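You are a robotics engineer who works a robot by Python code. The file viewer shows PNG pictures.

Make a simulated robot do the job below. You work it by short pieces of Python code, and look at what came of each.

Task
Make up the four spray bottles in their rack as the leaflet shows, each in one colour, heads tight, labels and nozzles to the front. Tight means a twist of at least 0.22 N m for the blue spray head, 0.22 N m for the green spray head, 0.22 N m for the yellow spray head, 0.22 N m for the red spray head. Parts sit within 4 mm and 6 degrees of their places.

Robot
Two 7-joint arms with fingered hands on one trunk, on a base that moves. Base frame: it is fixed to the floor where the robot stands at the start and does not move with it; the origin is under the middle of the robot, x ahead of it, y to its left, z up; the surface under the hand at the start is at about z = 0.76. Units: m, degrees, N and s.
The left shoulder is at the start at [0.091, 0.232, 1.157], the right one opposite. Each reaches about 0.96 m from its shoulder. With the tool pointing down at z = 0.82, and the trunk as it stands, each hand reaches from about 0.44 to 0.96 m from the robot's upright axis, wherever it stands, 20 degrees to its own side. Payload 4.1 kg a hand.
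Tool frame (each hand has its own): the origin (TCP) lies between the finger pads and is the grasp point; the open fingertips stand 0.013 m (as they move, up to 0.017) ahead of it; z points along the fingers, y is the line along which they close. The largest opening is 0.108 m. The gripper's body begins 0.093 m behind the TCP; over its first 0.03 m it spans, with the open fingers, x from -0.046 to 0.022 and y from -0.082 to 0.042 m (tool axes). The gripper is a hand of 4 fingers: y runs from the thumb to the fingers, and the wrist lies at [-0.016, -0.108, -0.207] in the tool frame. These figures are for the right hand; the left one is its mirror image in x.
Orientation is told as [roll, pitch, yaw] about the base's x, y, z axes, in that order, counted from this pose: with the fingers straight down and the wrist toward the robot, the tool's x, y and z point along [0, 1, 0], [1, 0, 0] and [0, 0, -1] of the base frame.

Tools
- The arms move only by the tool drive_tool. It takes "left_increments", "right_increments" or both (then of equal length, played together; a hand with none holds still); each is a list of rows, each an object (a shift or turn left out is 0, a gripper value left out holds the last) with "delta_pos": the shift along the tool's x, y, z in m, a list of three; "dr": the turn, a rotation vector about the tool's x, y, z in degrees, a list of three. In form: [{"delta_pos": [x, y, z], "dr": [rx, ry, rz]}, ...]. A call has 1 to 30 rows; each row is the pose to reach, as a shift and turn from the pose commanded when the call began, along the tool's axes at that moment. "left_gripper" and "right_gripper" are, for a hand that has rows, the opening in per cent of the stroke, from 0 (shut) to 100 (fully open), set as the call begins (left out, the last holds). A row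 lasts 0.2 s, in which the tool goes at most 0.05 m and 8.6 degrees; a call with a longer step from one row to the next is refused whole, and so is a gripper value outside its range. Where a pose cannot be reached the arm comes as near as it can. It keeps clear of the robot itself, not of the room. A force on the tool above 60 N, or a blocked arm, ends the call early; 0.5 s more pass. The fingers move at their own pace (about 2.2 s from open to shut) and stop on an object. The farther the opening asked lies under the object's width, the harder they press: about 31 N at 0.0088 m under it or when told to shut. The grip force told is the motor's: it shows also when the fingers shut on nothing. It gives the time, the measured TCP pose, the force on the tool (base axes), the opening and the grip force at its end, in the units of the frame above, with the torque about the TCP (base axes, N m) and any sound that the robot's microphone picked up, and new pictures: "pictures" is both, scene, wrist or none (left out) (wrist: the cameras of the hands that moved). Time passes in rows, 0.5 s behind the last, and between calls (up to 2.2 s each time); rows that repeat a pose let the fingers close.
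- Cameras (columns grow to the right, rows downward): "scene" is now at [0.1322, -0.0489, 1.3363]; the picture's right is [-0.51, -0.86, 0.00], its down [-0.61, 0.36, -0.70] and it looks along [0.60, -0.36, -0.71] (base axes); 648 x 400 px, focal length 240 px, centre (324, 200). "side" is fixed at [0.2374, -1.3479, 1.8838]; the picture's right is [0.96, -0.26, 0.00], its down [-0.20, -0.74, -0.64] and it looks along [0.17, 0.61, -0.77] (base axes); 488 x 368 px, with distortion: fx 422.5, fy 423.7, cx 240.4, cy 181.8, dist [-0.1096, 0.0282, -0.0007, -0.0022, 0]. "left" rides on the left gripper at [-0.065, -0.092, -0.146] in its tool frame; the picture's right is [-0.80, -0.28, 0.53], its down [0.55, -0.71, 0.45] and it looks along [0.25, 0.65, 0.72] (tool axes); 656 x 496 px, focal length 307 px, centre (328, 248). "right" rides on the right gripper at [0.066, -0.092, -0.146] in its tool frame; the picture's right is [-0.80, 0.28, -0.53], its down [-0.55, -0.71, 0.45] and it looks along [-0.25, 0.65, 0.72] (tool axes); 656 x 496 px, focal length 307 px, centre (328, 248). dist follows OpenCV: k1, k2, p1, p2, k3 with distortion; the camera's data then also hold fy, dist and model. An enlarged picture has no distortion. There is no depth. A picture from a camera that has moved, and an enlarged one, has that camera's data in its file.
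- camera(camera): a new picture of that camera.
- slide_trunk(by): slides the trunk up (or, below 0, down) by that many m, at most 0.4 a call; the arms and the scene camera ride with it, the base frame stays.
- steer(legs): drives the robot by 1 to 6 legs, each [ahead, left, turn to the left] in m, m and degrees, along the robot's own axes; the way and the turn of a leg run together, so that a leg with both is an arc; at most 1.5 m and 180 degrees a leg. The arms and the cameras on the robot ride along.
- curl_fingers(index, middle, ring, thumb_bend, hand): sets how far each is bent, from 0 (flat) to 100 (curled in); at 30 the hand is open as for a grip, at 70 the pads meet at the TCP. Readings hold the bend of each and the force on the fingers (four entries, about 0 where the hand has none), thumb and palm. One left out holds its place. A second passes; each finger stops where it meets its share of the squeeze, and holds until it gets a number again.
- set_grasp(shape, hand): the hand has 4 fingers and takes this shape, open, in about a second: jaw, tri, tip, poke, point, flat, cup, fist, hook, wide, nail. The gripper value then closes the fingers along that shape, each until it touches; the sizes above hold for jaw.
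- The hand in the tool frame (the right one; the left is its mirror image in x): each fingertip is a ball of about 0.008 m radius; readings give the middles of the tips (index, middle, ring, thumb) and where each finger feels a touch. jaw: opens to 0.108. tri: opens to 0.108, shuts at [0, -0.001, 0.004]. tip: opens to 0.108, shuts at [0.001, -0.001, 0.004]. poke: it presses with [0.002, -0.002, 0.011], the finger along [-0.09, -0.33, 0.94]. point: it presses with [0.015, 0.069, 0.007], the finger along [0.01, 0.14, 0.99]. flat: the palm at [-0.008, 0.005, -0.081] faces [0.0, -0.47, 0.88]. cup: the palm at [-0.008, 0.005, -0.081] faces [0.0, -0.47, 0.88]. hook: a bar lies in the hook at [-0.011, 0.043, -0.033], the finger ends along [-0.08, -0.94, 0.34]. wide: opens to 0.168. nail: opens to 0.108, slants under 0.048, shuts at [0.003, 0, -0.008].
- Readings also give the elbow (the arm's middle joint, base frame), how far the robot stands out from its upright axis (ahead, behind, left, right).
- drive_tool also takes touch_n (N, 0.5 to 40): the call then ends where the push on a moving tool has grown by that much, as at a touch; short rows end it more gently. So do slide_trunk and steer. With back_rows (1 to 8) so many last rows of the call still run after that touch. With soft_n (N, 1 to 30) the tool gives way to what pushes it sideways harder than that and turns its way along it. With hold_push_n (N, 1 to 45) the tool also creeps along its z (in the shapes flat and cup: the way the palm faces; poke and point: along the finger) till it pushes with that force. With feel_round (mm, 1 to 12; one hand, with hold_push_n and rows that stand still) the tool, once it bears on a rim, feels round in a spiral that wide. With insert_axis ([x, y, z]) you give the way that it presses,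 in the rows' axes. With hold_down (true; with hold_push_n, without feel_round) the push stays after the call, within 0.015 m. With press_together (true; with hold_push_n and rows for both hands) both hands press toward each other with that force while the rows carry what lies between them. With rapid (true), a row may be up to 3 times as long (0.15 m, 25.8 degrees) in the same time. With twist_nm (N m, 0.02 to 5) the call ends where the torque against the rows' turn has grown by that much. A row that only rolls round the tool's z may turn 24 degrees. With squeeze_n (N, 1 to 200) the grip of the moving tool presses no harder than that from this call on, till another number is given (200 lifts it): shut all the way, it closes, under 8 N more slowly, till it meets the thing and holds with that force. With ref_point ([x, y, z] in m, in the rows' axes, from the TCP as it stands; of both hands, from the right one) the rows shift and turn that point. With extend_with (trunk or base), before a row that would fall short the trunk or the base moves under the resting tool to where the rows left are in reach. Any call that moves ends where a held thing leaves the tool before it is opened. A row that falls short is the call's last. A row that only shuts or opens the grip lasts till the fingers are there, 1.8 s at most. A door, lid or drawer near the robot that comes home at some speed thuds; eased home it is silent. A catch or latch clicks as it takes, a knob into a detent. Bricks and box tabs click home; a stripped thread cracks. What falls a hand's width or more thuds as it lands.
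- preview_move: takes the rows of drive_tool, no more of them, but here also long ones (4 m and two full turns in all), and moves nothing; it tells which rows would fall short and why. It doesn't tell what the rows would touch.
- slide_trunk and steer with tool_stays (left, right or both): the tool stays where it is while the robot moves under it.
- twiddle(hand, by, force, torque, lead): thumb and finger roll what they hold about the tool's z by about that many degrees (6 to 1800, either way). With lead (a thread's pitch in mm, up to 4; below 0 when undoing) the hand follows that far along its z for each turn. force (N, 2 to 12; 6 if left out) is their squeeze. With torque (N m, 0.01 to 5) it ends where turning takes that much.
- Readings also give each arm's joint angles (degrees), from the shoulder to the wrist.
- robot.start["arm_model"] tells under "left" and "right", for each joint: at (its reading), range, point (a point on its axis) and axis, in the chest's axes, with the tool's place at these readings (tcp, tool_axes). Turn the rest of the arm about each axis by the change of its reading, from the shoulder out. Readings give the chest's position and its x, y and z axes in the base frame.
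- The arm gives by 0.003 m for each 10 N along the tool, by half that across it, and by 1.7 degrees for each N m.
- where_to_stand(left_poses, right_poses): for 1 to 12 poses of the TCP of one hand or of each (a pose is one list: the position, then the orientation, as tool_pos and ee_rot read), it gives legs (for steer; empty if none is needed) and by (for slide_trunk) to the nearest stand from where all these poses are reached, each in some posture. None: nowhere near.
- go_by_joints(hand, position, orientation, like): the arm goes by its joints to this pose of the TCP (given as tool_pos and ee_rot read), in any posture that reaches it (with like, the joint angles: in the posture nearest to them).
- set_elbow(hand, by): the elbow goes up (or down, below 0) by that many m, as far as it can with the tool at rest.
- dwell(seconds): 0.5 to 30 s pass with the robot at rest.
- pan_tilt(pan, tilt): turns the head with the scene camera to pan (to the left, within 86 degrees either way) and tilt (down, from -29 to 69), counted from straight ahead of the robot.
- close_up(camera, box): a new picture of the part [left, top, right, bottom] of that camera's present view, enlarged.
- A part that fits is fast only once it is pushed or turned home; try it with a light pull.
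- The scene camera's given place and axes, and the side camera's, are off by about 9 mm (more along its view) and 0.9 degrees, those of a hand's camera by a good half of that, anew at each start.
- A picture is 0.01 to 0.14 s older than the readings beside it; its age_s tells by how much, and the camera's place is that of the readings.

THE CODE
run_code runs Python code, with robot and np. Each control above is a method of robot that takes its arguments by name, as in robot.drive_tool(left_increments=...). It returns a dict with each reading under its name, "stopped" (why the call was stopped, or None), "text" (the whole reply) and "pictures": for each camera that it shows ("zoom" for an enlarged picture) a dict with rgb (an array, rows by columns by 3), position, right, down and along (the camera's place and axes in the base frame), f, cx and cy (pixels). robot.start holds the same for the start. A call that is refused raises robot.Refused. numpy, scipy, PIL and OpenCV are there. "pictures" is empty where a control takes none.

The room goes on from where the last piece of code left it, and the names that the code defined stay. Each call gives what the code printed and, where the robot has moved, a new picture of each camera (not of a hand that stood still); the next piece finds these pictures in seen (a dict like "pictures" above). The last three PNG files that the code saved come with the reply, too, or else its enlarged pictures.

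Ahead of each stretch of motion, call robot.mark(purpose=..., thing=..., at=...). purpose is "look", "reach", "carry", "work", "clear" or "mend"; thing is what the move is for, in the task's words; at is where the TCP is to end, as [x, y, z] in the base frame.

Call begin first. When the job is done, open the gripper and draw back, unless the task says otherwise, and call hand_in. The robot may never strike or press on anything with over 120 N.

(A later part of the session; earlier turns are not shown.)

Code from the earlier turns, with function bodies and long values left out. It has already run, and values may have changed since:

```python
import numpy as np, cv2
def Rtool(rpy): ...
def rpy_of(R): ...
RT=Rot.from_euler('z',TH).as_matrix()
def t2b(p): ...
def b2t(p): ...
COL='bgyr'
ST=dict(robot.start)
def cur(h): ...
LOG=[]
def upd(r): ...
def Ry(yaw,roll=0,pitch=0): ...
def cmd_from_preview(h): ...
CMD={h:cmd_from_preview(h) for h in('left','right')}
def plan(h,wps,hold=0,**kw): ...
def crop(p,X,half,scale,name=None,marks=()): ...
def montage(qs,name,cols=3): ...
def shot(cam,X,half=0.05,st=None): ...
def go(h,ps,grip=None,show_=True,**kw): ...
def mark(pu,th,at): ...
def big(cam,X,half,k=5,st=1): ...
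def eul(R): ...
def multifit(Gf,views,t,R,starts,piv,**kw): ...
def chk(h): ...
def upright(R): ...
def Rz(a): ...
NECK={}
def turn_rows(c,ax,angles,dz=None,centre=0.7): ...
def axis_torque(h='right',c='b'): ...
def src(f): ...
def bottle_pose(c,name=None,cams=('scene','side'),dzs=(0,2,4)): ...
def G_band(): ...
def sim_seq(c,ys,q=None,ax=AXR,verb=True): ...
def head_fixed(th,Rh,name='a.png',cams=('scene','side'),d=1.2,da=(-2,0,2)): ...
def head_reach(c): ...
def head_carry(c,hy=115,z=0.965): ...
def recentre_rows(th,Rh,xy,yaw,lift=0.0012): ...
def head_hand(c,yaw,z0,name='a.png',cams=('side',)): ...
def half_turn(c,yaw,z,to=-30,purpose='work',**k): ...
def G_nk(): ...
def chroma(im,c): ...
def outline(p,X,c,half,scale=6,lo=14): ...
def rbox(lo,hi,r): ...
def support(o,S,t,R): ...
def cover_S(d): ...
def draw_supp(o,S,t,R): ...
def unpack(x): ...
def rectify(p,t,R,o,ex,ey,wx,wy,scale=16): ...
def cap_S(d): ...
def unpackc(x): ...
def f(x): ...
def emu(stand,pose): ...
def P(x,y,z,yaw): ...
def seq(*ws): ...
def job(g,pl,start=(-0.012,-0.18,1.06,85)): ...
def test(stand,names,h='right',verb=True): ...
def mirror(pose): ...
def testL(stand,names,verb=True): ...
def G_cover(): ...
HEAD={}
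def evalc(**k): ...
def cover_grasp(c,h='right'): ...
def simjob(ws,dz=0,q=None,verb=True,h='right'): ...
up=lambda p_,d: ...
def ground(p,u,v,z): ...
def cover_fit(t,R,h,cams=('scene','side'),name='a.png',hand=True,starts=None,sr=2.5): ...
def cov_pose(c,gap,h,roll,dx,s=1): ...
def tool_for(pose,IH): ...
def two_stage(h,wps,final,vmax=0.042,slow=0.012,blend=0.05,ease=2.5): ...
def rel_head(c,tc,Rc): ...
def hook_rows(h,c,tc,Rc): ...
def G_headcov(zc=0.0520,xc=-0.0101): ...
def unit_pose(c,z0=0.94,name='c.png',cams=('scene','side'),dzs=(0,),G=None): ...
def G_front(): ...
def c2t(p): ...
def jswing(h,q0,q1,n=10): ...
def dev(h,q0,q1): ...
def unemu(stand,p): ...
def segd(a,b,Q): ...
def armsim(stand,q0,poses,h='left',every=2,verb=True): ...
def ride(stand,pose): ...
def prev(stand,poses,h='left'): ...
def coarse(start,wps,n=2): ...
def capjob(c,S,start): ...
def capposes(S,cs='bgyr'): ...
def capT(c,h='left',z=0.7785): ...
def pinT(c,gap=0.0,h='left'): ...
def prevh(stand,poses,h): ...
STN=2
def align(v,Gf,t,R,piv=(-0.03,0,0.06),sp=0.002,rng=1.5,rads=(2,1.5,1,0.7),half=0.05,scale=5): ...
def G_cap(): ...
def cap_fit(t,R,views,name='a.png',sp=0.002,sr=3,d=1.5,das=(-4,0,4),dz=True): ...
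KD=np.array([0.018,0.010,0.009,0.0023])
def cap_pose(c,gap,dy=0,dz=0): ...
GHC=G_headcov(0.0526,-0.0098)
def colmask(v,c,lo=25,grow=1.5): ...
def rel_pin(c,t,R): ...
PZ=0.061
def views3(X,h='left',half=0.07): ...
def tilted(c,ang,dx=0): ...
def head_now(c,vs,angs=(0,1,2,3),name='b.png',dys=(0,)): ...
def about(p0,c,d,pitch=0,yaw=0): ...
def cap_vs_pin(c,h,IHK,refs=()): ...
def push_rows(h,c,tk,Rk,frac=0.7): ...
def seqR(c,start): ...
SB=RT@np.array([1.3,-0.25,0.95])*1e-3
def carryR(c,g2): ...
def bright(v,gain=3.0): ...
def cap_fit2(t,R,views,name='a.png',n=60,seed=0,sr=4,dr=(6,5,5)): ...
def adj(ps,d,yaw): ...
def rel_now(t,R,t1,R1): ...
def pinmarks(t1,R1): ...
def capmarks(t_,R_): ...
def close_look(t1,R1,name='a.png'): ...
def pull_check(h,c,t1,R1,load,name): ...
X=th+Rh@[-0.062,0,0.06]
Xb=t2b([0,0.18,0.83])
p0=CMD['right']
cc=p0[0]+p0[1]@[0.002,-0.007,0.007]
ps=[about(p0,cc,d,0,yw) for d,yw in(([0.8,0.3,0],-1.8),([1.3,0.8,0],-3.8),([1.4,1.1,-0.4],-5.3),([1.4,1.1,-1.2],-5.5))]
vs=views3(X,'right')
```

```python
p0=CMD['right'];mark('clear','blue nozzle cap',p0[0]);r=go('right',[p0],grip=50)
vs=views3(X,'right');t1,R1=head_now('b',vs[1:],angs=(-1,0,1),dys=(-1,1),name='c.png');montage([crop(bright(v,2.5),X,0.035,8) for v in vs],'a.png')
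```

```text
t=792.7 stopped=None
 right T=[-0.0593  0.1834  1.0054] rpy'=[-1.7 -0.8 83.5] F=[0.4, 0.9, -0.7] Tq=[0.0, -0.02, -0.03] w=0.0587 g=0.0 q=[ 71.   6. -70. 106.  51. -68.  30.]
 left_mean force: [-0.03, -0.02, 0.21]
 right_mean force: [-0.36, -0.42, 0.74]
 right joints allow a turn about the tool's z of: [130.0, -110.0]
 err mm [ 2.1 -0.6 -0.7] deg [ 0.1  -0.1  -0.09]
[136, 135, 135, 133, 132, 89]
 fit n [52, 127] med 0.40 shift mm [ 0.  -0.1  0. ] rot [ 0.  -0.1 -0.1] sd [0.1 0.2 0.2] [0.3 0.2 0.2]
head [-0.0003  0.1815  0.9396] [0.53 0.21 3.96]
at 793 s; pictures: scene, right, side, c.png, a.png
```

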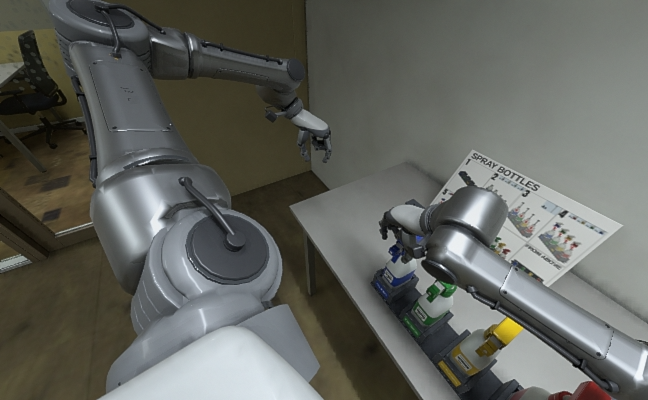

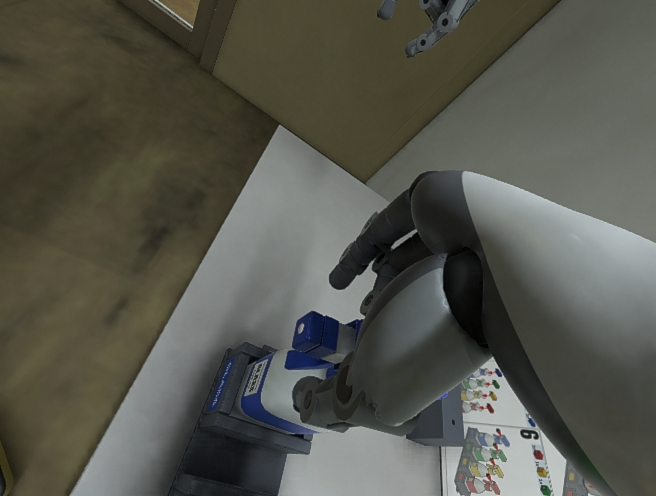

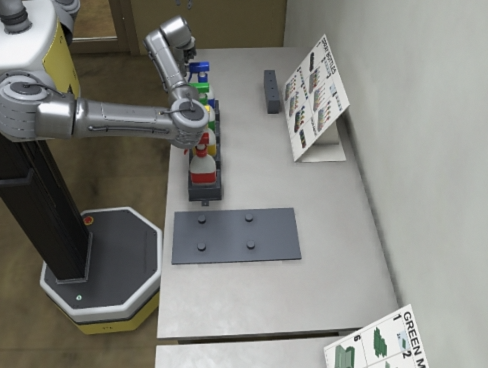

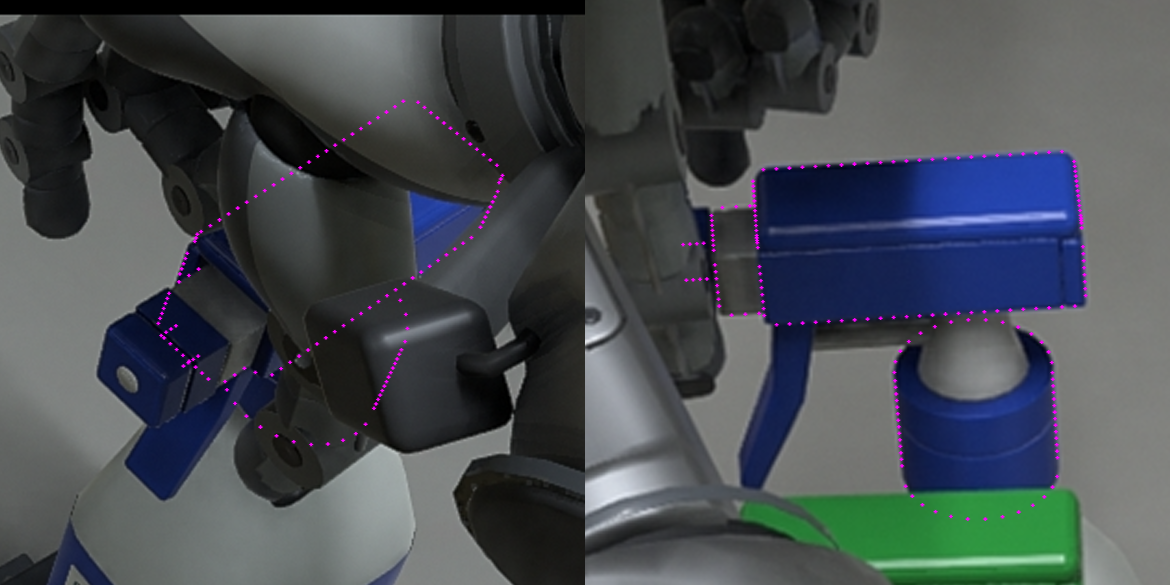

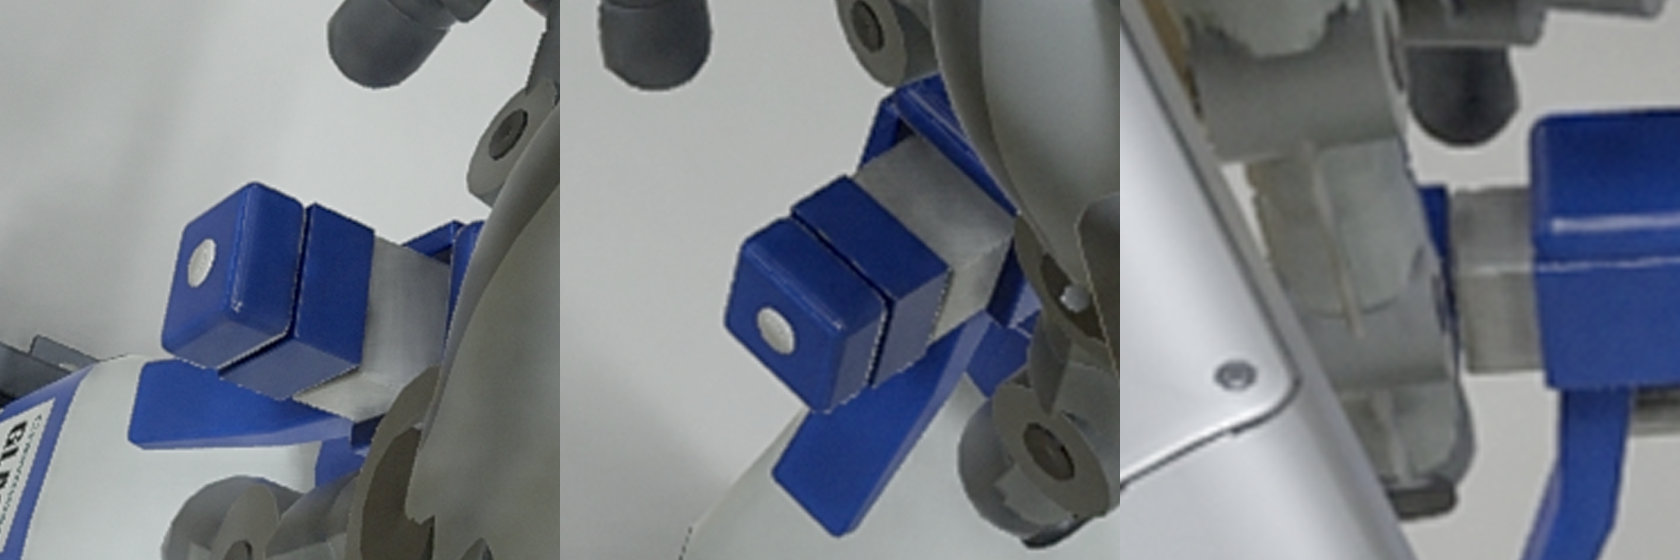

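```python
def G_all():
    G=GHC();fr=G.frame(0,0,0,0);W_,Ls,Ln,rr=KD;w=W_/2;x0=-0.0549
    G.box('blk.a',fr,[x0-Ls,-w,PZ-w],[x0,w,PZ+w],0.0004,skipbottom=False,crease=True);G.box('nos.a',fr,[x0-Ls-Ln,-w,PZ-w],[x0-Ls,w,PZ+w],rr,skipbottom=False)
    return G
def all_fit(c,vs,t,R,name=None):
    t,R=multifit(G_all,vs,t*[1,1,0]+[0,0,0.94],upright(R),[(dx,dy,0,0,0,da) for dx,dy in((0,0),(1,0),(-1,0),(0,1),(0,-1)) for da in(-1,0,1)],piv=(-0.02,0,0.05),sp=(0.002,0.002,0.0003),sr=(0.1,0.1,3),rads=(1.5,1,0.7),step=0.002,name=name,half=0.07,scale=4.5,ctr=(-0.025,0,0.045))
    print(c,'head',b2t(t),eul(R),'cap centre',b2t(t+R@[-0.0644,0,PZ]));return t,R
vs=[bright(v,2) for v in views3(t1+R1@[-0.03,0,0.05],'right')]
for sel in([2],[0],[1],[0,1,2]):all_fit('b',[vs[i] for i in sel],t1,R1,'a.png' if len(sel)>1 else None)
for cams in(('scene',),('right',),('left',)):bottle_pose('b',cams=cams,dzs=(0,))
```

```text
scores [106, 106, 106, 106, 106, 106, 106, 106, 106, 106, 106, 106, 106, 105, 105]
 fit n [177] med 0.37 shift mm [ 0.  -0.1  0. ] rot [0.  0.  0.1] sd [0.1 0.4 0.3] [0.1 0.1 0.3]
b head [-0.0001  0.18    0.94  ] [0.01 0.04 3.91] cap centre [-0.0643  0.1756  1.001 ]
 scores [40, 40, 39, 39, 39, 39, 39, 39, 38, 38, 38, 35, 19, 18, 18]
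 fit n [93] med 0.69 shift mm [ 0.1 -0.3  0. ] rot [ 0.  -0.  -0.4] sd [0.2 0.1 0.3] [0.1 0.1 0.1]
b head [0.0002 0.18   0.94  ] [-0.   -0.06  3.98] cap centre [-0.0641  0.1755  1.0009]
 scores [54, 54, 54, 54, 54, 53, 52, 52, 51, 51, 51, 51, 51, 50, 49]
 fit n [125] med 0.71 shift mm [ 0.  0. -0.] rot [-0. -0. -0.] sd [0.3 0.2 0.3] [0.1 0.1 0.1]
b head [-0.0012  0.1806  0.94  ] [-0.03 -0.05  4.  ] cap centre [-0.0655  0.1761  1.0009]
 scores [173, 173, 172, 172, 171, 170, 170, 170, 170, 170, 170, 169, 165, 162, 154]
 fit n [91, 125, 179] med 0.77 shift mm [ 0.   0.  -0.1] rot [0. 0. 0.] sd [0.1 0.1 0.1] [0.1 0.1 0.1]
b head [-0.0001  0.1809  0.9394] [0.05 0.03 4.31] cap centre [-0.0643  0.176   1.0005]
bottle b band centre [0.0005 0.1803 0.8575] dz 1.8 [ 0.08 -0.12 -1.65]
bottle b band centre [0.0007 0.1802 0.8558] dz 0.1 [ 0.01 -0.04 -1.8 ]
bottle b band centre [-0.0003  0.1802  0.858 ] dz 2.2 [-0.48 -0.08 -1.6 ]
at 793 s; pictures: a.png
```

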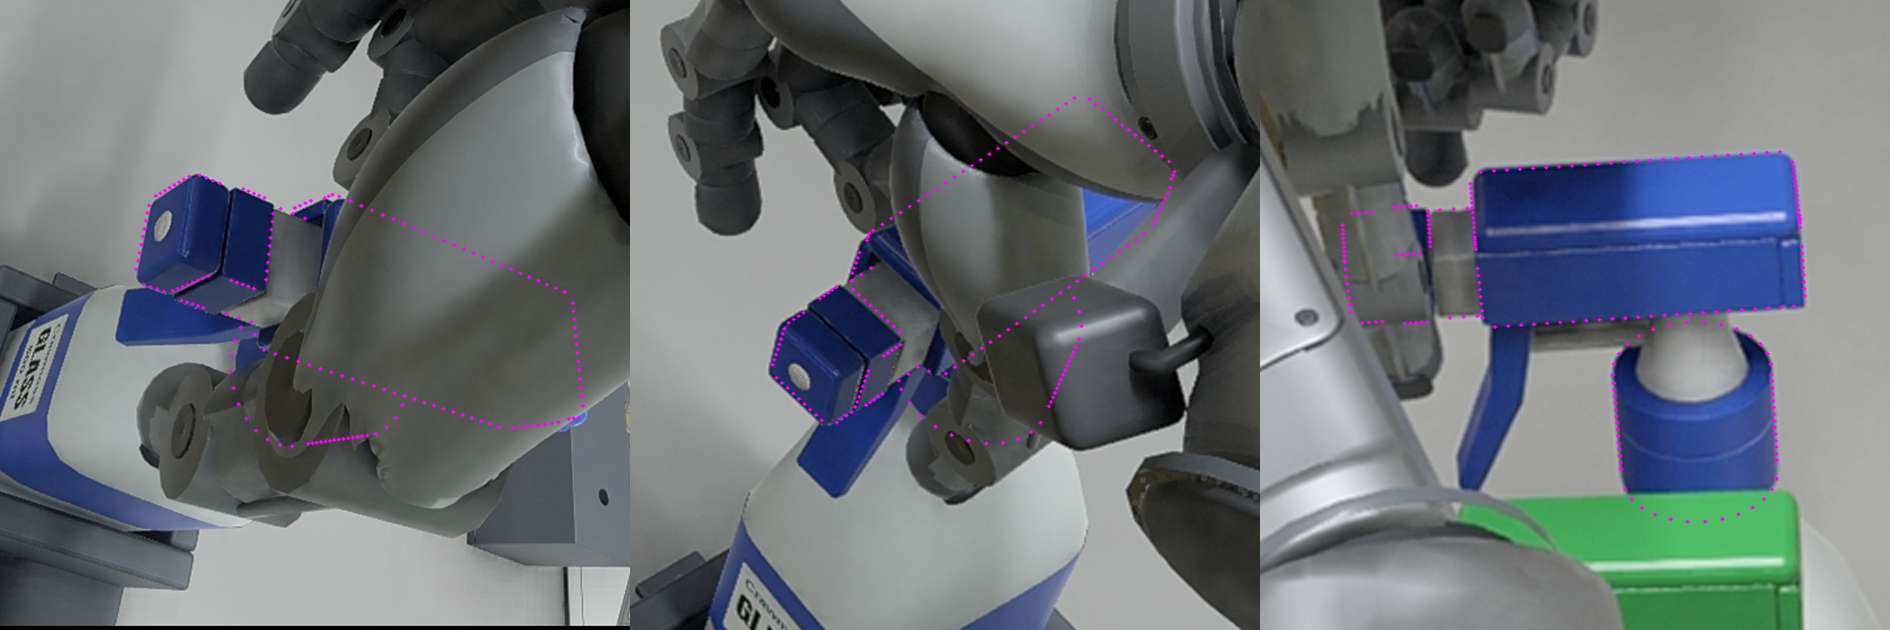

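```python
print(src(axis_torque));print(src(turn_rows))
last=None
for i,e in enumerate(LOG):
    if 'right_tool_pos' not in e:continue
    p_=b2t(e['right_tool_pos'])
    if abs(p_[0])<0.04 and 0.97<p_[2]<1.03 and 200<e['t']<560 and e['right_gripper_force']>5:
        tq=RT.T@np.array(e['right_torque']);F=RT.T@np.array(e['right_wrist_force']);c=min(COL,key=lambda k:abs(b2t(HEAD[k][0])[1]-p_[1]));d=p_-b2t(HEAD[c][0])
        tz=tq[2]+d[0]*F[1]-d[1]*F[0]
        print(i,e['t'],c,p_.round(4),'yaw %.1f'%rpy_of(RT.T@Rtool(e['right_ee_rot']))[2],'Tz %.2f'%tz,'Fz %.1f'%F[2],'g',e['right_gripper_force'],e.get('heard') or '',(e['stopped'] or '')[25:70])
```

```text
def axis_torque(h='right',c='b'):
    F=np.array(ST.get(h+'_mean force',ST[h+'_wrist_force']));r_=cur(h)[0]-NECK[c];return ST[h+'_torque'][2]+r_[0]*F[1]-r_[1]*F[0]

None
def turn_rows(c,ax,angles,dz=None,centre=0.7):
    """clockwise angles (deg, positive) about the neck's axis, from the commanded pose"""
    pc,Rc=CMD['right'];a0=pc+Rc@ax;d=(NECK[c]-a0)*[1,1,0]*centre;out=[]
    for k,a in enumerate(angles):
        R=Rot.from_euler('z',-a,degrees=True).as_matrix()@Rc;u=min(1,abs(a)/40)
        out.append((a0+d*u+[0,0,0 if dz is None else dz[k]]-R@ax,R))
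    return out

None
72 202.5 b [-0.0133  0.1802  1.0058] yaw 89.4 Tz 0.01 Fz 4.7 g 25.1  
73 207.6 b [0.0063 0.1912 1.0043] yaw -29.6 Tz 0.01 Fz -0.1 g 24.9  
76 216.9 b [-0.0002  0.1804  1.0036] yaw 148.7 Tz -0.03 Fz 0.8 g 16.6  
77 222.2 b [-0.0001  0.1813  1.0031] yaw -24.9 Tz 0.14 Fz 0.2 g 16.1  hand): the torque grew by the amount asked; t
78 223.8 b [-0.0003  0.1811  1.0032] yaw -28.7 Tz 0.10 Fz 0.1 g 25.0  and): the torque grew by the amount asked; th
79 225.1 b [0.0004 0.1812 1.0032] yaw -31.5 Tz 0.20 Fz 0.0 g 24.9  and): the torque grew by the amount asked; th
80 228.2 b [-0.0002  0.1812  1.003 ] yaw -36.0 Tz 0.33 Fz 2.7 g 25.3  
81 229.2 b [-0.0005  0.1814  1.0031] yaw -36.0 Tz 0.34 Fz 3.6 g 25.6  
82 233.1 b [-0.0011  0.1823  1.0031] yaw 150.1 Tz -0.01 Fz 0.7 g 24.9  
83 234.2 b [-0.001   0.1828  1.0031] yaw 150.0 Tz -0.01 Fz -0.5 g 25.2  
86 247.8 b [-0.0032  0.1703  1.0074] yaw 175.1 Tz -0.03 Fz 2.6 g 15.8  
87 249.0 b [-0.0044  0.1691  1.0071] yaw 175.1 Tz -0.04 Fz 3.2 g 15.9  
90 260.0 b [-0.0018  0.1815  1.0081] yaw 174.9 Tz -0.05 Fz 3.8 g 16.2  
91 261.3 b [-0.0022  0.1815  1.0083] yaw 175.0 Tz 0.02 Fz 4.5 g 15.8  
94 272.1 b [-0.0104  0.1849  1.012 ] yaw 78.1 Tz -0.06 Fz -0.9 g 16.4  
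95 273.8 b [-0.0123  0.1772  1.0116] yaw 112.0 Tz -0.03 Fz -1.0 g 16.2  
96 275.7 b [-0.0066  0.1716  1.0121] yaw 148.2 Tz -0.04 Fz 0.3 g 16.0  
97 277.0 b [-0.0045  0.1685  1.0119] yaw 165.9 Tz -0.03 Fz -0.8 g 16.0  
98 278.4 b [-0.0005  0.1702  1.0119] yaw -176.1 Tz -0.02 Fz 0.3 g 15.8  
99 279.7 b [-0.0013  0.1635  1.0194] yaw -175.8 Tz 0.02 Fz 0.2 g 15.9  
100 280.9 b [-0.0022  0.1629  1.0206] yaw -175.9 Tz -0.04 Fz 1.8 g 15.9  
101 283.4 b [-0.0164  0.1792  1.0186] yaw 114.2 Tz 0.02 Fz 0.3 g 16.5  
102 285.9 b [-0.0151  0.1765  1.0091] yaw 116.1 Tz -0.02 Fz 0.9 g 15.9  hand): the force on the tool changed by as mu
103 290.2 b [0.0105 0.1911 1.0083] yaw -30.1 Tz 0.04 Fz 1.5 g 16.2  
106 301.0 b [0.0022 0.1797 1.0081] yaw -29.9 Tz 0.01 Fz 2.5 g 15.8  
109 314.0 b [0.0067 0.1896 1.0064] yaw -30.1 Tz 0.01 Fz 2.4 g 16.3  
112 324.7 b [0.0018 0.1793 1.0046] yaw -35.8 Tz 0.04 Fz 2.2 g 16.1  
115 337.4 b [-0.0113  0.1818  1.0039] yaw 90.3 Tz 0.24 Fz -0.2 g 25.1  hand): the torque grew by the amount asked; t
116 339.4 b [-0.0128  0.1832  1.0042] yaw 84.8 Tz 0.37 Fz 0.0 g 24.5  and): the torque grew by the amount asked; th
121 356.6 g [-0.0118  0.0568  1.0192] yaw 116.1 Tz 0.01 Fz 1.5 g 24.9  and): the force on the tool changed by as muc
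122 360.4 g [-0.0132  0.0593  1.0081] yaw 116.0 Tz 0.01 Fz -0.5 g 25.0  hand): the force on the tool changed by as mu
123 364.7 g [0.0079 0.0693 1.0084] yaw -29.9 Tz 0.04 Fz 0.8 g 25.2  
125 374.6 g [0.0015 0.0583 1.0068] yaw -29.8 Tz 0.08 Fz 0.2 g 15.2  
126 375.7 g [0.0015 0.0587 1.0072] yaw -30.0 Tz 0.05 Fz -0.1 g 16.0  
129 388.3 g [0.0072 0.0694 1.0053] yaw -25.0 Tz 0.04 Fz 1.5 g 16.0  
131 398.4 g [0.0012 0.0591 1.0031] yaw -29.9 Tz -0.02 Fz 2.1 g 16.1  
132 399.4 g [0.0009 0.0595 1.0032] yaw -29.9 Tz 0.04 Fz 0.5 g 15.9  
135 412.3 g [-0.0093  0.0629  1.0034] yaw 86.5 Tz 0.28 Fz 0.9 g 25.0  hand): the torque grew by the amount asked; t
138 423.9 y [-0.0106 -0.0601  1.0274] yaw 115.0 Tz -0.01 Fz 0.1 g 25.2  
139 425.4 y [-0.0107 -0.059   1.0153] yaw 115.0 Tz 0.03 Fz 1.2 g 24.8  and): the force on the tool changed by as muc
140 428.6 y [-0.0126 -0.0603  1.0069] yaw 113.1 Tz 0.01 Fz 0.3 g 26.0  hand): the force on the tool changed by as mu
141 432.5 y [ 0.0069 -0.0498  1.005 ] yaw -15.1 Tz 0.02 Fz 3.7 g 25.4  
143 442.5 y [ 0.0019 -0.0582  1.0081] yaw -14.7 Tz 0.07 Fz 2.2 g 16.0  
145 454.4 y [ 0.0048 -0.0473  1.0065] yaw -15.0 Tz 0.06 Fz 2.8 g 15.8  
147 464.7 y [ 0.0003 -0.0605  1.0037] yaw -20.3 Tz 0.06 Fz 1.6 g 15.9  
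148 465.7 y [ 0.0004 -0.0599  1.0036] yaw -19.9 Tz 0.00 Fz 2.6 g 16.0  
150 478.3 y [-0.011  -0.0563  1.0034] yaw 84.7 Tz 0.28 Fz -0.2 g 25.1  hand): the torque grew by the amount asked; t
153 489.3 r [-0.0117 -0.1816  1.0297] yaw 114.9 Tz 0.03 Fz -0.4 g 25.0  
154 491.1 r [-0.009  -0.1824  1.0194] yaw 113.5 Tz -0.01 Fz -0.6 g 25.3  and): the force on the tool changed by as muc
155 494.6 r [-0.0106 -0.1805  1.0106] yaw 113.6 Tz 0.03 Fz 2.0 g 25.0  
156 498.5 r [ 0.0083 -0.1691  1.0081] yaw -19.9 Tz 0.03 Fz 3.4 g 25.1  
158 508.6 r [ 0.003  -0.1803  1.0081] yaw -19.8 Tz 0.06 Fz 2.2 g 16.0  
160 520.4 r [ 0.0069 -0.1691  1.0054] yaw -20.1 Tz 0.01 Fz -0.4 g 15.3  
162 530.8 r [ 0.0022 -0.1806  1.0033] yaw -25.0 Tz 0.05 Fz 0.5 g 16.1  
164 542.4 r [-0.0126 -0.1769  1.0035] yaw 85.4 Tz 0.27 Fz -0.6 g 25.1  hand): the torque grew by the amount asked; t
at 793 s; pictures: none, as the robot has not moved
```

```python
p0=CMD['right'];end=(p0[0]+RT@[0.0,0.0,0.08],Ry(88))
ps=plan('right',[(p0[0]+RT@[-0.004,0,0.04],p0[1]),end],blend=0.02,vmax=0.03)
mark('clear','blue nozzle cap',end[0]);r=go('right',ps)
vs=[bright(v,1.5) for v in views3(t1+R1@[-0.03,0,0.05],'right')]
for sel in([2],[0],[1],[0,1,2]):all_fit('b',[vs[i] for i in sel],t1,R1,'a.png' if len(sel)>1 else None)
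for cams in(('scene',),('right',),('left',)):bottle_pose('b',cams=cams,dzs=(0,))
```

```text
t=794.3 stopped=None
 right T=[-0.0592  0.1854  1.0865] rpy'=[ 0.   0.2 87.9] F=[0.1, 0.6, 0.5] Tq=[-0.02, 0.0, 0.0] w=0.057 g=0.0 q=[ 79.   7. -61. 105.  64. -72.  25.]
 right joints allow a turn about the tool's z of: [130.0, -110.0]
 err mm [2.3 1.4 0.4] deg [-0.2   0.01 -0.11]
 scores [64, 63, 63, 63, 62, 62, 62, 62, 62, 61, 60, 59, 58, 55, 51]
 fit n [117] med 0.38 shift mm [ 0. -0. -0.] rot [0.  0.  0.1] sd [0.1 0.5 0.3] [0.1 0.1 0.4]
b head [-0.0001  0.1801  0.9399] [0.   0.09 3.5 ] cap centre [-0.0643  0.1761  1.001 ]
 scores [62, 62, 62, 62, 62, 62, 62, 61, 61, 61, 61, 61, 61, 61, 61]
 fit n [126] med 0.64 shift mm [-0.   0.   0.1] rot [-0.  -0.1  0.1] sd [0.1 0.1 0.3] [0.1 0.1 0.1]
b head [-0.0002  0.1814  0.9403] [-0.01 -0.11  3.86] cap centre [-0.0645  0.177   1.0011]
 scores [89, 88, 88, 88, 88, 88, 88, 88, 88, 88, 88, 88, 88, 88, 88]
 fit n [164] med 0.66 shift mm [-0.  -0.   0.1] rot [ 0.  -0.1  0. ] sd [0.3 0.1 0.3] [0.1 0.1 0.1]
b head [-0.0008  0.1803  0.9401] [ 0.06 -0.16  3.51] cap centre [-0.0653  0.1763  1.0009]
 scores [190, 189, 189, 189, 189, 189, 189, 188, 188, 188, 188, 187, 187, 187, 181]
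 fit n [131, 164, 112] med 0.68 shift mm [ 0.   0.  -0.1] rot [ 0.1 -0.1 -0. ] sd [0.1 0.1 0.1] [0.1 0.1 0.1]
b head [-0.      0.1809  0.9394] [ 0.13 -0.11  3.3 ] cap centre [-0.0644  0.1771  1.0003]
bottle b band centre [0.0004 0.1802 0.8576] dz 1.8 [ 0.08 -0.12 -1.66]
bottle b band centre [-0.0002  0.1814  0.8568] dz 1.1 [-0.07 -0.06 -1.6 ]
bottle b band centre [-0.0004  0.1801  0.8581] dz 2.4 [-0.47 -0.1  -1.59]
at 794 s; pictures: scene, right, side, a.png
```

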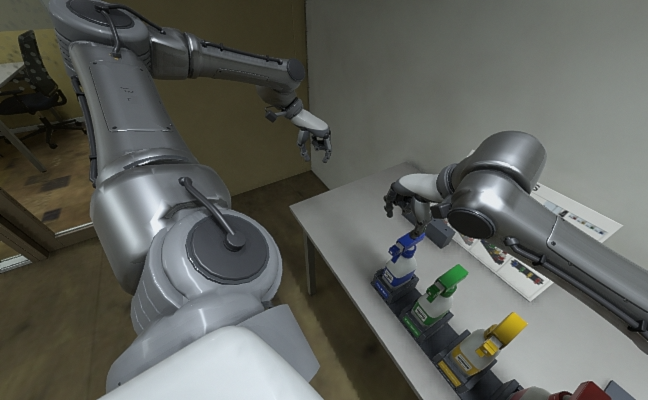

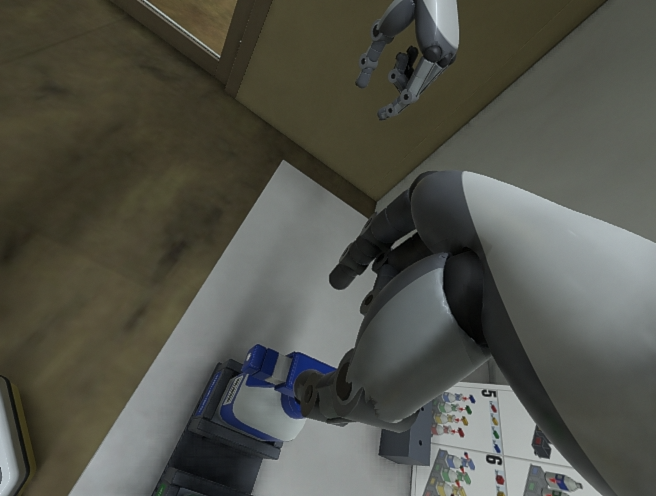

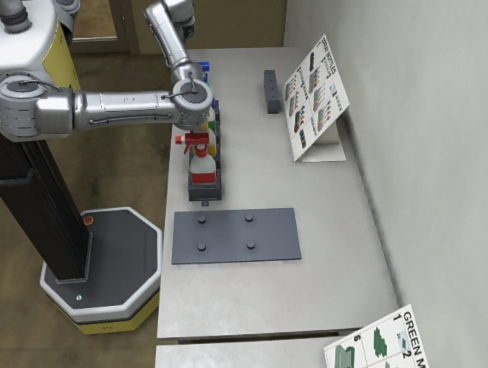

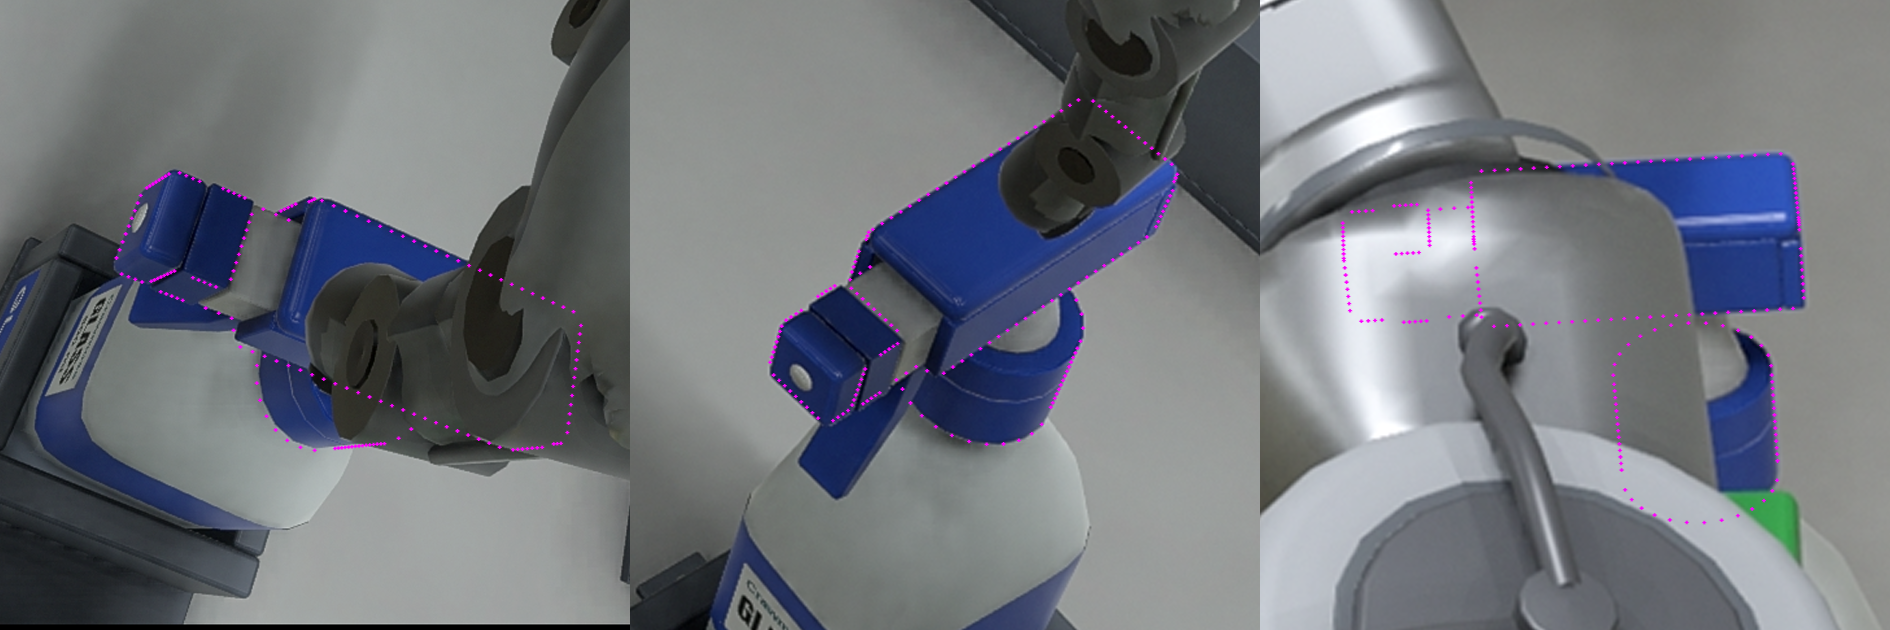

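```python
for c,nm in(('g','a.png'),('y','b.png')):
    t_,R_=HEAD[c];sc=big('scene',t_+R_@[-0.03,0,0.05],0.07,6,STN);sc['position']=sc['position']-SB
    all_fit(c,[sc],t_,R_,nm);bottle_pose(c,cams=('scene',),dzs=(0,2),name='c.png' if c=='g' else None)
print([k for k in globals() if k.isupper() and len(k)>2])
```

```text
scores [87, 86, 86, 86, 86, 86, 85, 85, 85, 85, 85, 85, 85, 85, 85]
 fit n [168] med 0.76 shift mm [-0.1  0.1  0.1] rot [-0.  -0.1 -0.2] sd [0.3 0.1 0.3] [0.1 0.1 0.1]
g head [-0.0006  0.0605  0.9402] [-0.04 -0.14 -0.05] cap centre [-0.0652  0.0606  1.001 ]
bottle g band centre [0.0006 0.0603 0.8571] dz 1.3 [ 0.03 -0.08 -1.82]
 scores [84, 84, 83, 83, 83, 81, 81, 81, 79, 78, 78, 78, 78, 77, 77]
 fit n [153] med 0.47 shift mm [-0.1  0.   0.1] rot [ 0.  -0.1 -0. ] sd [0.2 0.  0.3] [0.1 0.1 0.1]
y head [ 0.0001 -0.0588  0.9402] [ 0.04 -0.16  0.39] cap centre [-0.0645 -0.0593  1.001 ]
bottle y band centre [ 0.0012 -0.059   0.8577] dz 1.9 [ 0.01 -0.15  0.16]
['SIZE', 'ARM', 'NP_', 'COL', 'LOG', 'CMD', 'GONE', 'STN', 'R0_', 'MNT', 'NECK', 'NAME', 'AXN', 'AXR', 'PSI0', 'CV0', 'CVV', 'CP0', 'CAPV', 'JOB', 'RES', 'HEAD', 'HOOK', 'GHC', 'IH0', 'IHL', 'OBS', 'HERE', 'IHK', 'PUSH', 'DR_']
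at 794 s; pictures: a.png, c.png, b.png
```

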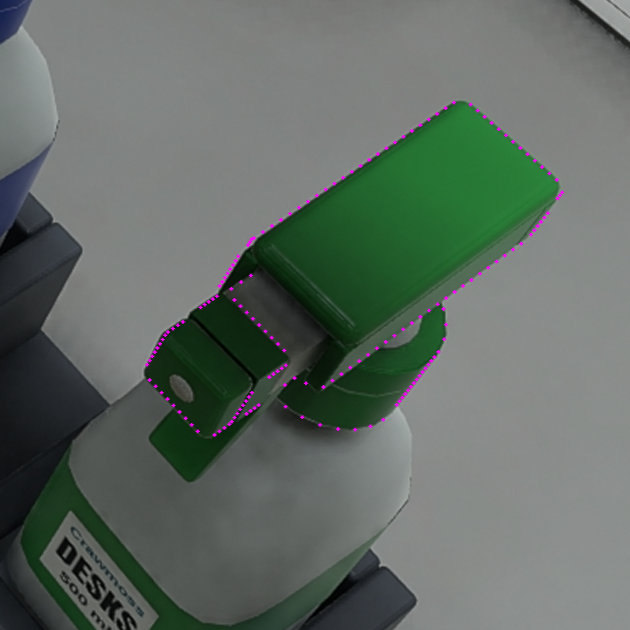

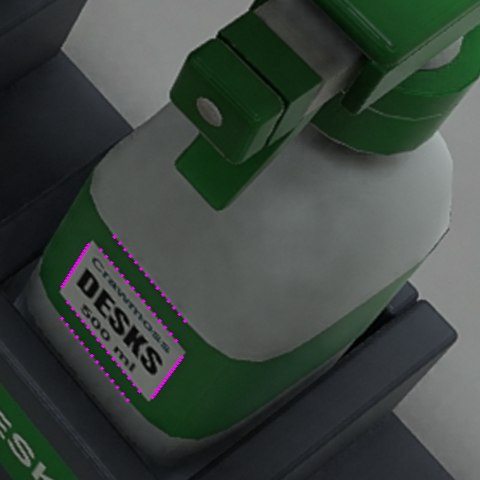

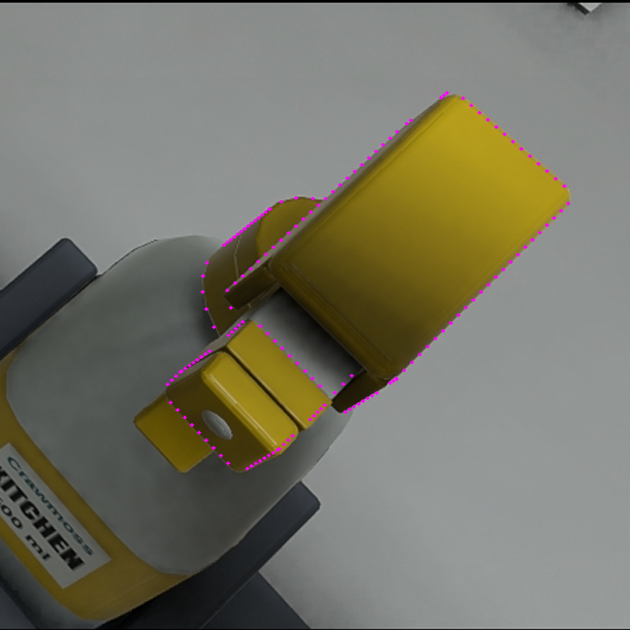

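```python
HEAD['b']=(t2b([-0.0002,0.1804,0.94]),Rz(3.5))
def twist_grasp(c):
    th,Rh=HEAD[c];return (th+upright(Rh)@[-0.011,0.0008,0.0675],Ry(eul(Rh)[2]+90.5))
gt=twist_grasp('b');mark('mend','blue spray head',gt[0])
r=upd(robot.set_grasp(shape='jaw',hand='right'));CMD['right']=cmd_from_preview('right')
ps=two_stage('right',[up(gt,0.05)],gt,vmax=0.03,slow=0.012,blend=0.025);r=go('right',ps,grip=46);chk('right');print(r['right_fingertips'])
```

```text
t=797.5 stopped=None
 right T=[-0.0121  0.1815  1.0081] rpy'=[ 0.2  0.3 93.9] F=[0.6, 0.1, 0.2] Tq=[0.01, 0.02, -0.03] w=0.0503 g=0.0 q=[ 73.   8. -65.  95.  67. -65.   7.]
 right joints allow a turn about the tool's z of: [150.0, -80.0]
 err mm [-0.9  0.9  0.6] deg [-0.31  0.18 -0.11]
 cam-cmd [-1.1  0.8  0.3] [-0.34  0.23 -0.1 ] read-cmd [-0.9  0.9  0.6] [-0.31  0.18 -0.11]
[[0.0091, 0.0331, 0.0031], [-0.0102, 0.0326, 0.0035], [-0.0279, 0.034, 0.0002], [-0.0028, -0.0335, 0.0026]]
at 797 s; pictures: scene, right, side
```

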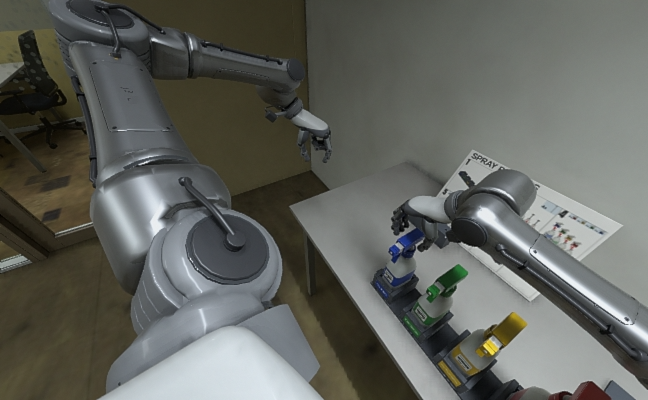

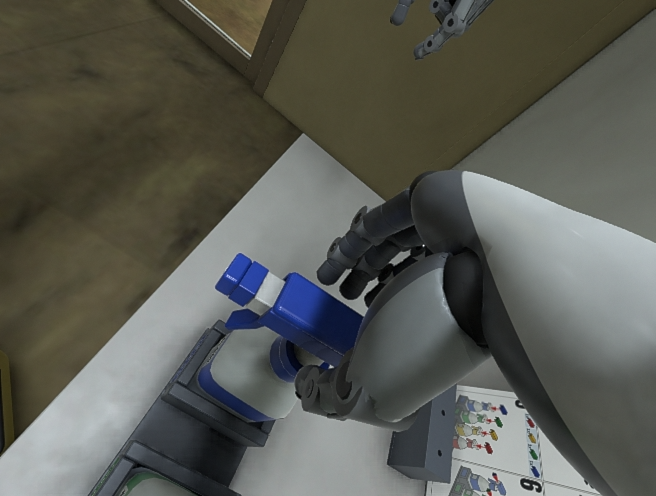

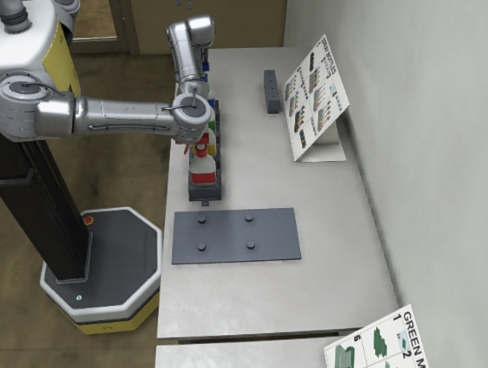

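```python
print(ST['text'])
print('CMD',b2t(CMD['right'][0]),eul(CMD['right'][1]) )
print('NECK',{c:b2t(NECK[c]).round(4) for c in NECK})
from PIL import Image
r=robot.camera(camera='scene');Image.fromarray(r['pictures']['scene']['rgb']).save('s.png')
r=robot.camera(camera='right');Image.fromarray(r['pictures']['right']['rgb']).save('r.png')
v=big('scene',HEAD['b'][0]+[0,0,0.04],0.10,5,STN);Image.fromarray(v['rgb']).save('z.png')
```

```text
t: 797.5
left_tool_pos: [0.4531, 0.2595, 1.0596]
left_ee_rot: [-0.1, -0.1, -47.0]
left_wrist_force: [0.0, -0.9, 0.2]
left_torque: [0.02, -0.05, -0.01]
left_width: 0.0406
left_gripper_force: 0.0
left_shape: tip
left_bend: [55.0, 93.0, 95.0, 55.0]
left_finger forces: [0.1, 0.0, 0.0, 0.0, 0.1, 0.0]
left_fingertips: [[0.0001, 0.0286, 0.0043], [0.0102, -0.0035, -0.0514], [0.0267, -0.0072, -0.0596], [0.0014, -0.0285, 0.0029]]
left_joint angles: [60.5, 113.8, -78.8, 98.3, 142.1, -47.8, -59.9]
left_elbow: [0.074, 0.286, 1.3969]
right_tool_pos: [0.4385, -0.0998, 1.0081]
right_ee_rot: [0.2, 0.3, 81.4]
right_wrist_force: [0.6, 0.1, 0.2]
right_torque: [0.01, 0.02, -0.03]
right_width: 0.0503
right_gripper_force: 0.0
right_shape: jaw
right_bend: [51.0, 51.0, 52.0, 51.0]
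right_finger forces: [0.0, 0.1, 0.1, 0.1, 0.1, 0.0]
right_fingertips: [[0.0091, 0.0331, 0.0031], [-0.0102, 0.0326, 0.0035], [-0.0279, 0.034, 0.0002], [-0.0028, -0.0335, 0.0026]]
right_joint angles: [73.0, 7.5, -64.8, 95.3, 67.3, -64.6, 7.2]
right_elbow: [0.3291, -0.5339, 1.1586]
right joints allow a turn about the tool's z of: [150.0, -80.0]
trunk travel left (down, up): [-0.768, 0.172]
robot x, y, heading: [-0.0943, -0.296, -8.5]
stands out: [0.553, 0.289, 0.766, 0.307]
chest position: [-0.0879, -0.2918, 1.2607]
chest axes: [[0.9893, -0.146, -0.0033], [0.146, 0.9893, -0.0031], [0.0037, 0.0026, 1.0]]
head pan, tilt: [54.9, 42.0]
CMD [-0.0112  0.1805  1.0075] [-180.    0. -176.]
NECK {'b': array([-0.0001,  0.1805,  0.9576]), 'g': array([0.0001, 0.0603, 0.9579]), 'y': array([-0.0001, -0.0597,  0.958 ]), 'r': array([ 0.0009, -0.1804,  0.958 ])}
at 797 s; pictures: s.png, r.png, z.png
```

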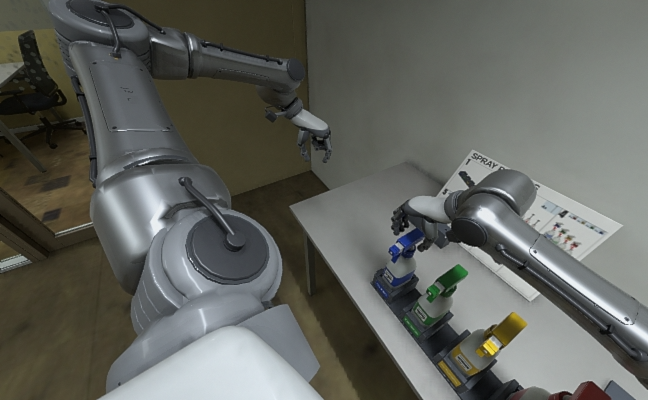

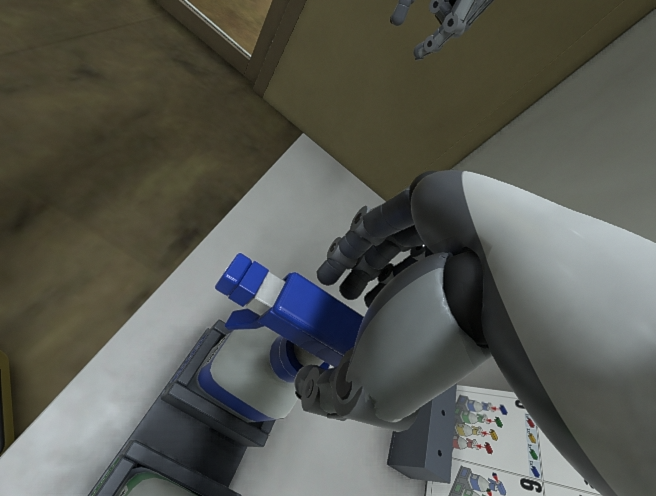

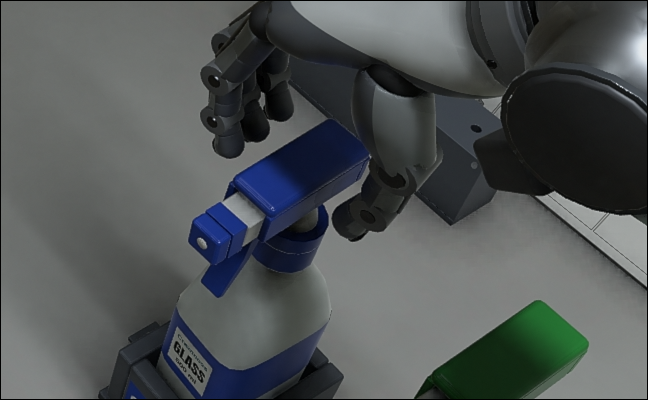

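```python
p0=CMD['right']
mark('reach','blue spray head',p0[0])
r=go('right',[p0]*5,grip=0,squeeze_n=25)
print(r['right_finger forces'],r['right_fingertips'],r['right_torque'],r.get('right_mean force'),axis_torque('right','b'))
vs=views3(HEAD['b'][0]+[0,0,0.04],'right')
tb,Rb=all_fit('b',vs,*HEAD['b'],name='b.png')
```

```text
t=800.2 stopped=None
 right T=[-0.0121  0.1815  1.0082] rpy'=[ 0.2  0.3 93.9] F=[0.6, 0.7, 1.0] Tq=[0.03, -0.01, 0.01] w=0.0195 g=24.6 q=[ 73.   8. -65.  95.  67. -65.   7.]
 left_mean force: [0.0, -0.1, 0.06]
 right_mean force: [0.11, 0.09, 0.18]
 right_touch: [[0.0095, 0.0109, 0.0037], [-0.0082, 0.0105, 0.0044], [-0.0274, 0.0098, 0.0012], [-0.002, -0.0156, 0.003]]
 right joints allow a turn about the tool's z of: [150.0, -80.0]
 err mm [-0.9  0.9  0.7] deg [-0.31  0.18 -0.11]
[12.7, 5.9, 4.2, 0.0, 22.8, 0.1] [[0.0089, 0.0154, 0.0043], [-0.0088, 0.016, 0.0037], [-0.0266, 0.0163, 0.0007], [-0.0005, -0.021, 0.0035]] [0.03, -0.01, 0.01] [0.11, 0.09, 0.18] 0.008574165729657284
 scores [160, 160, 160, 159, 158, 157, 155, 154, 154, 154, 154, 154, 153, 153, 148]
 fit n [91, 149, 105] med 0.77 shift mm [ 0.   0.1 -0.2] rot [ 0.  -0.1 -0. ] sd [0.1 0.1 0.1] [0.1 0.1 0.1]
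b head [-0.0006  0.1804  0.9394] [ 0.05 -0.11  3.83] cap centre [-0.065   0.176   1.0002]
at 800 s; pictures: scene, right, side, b.png
```

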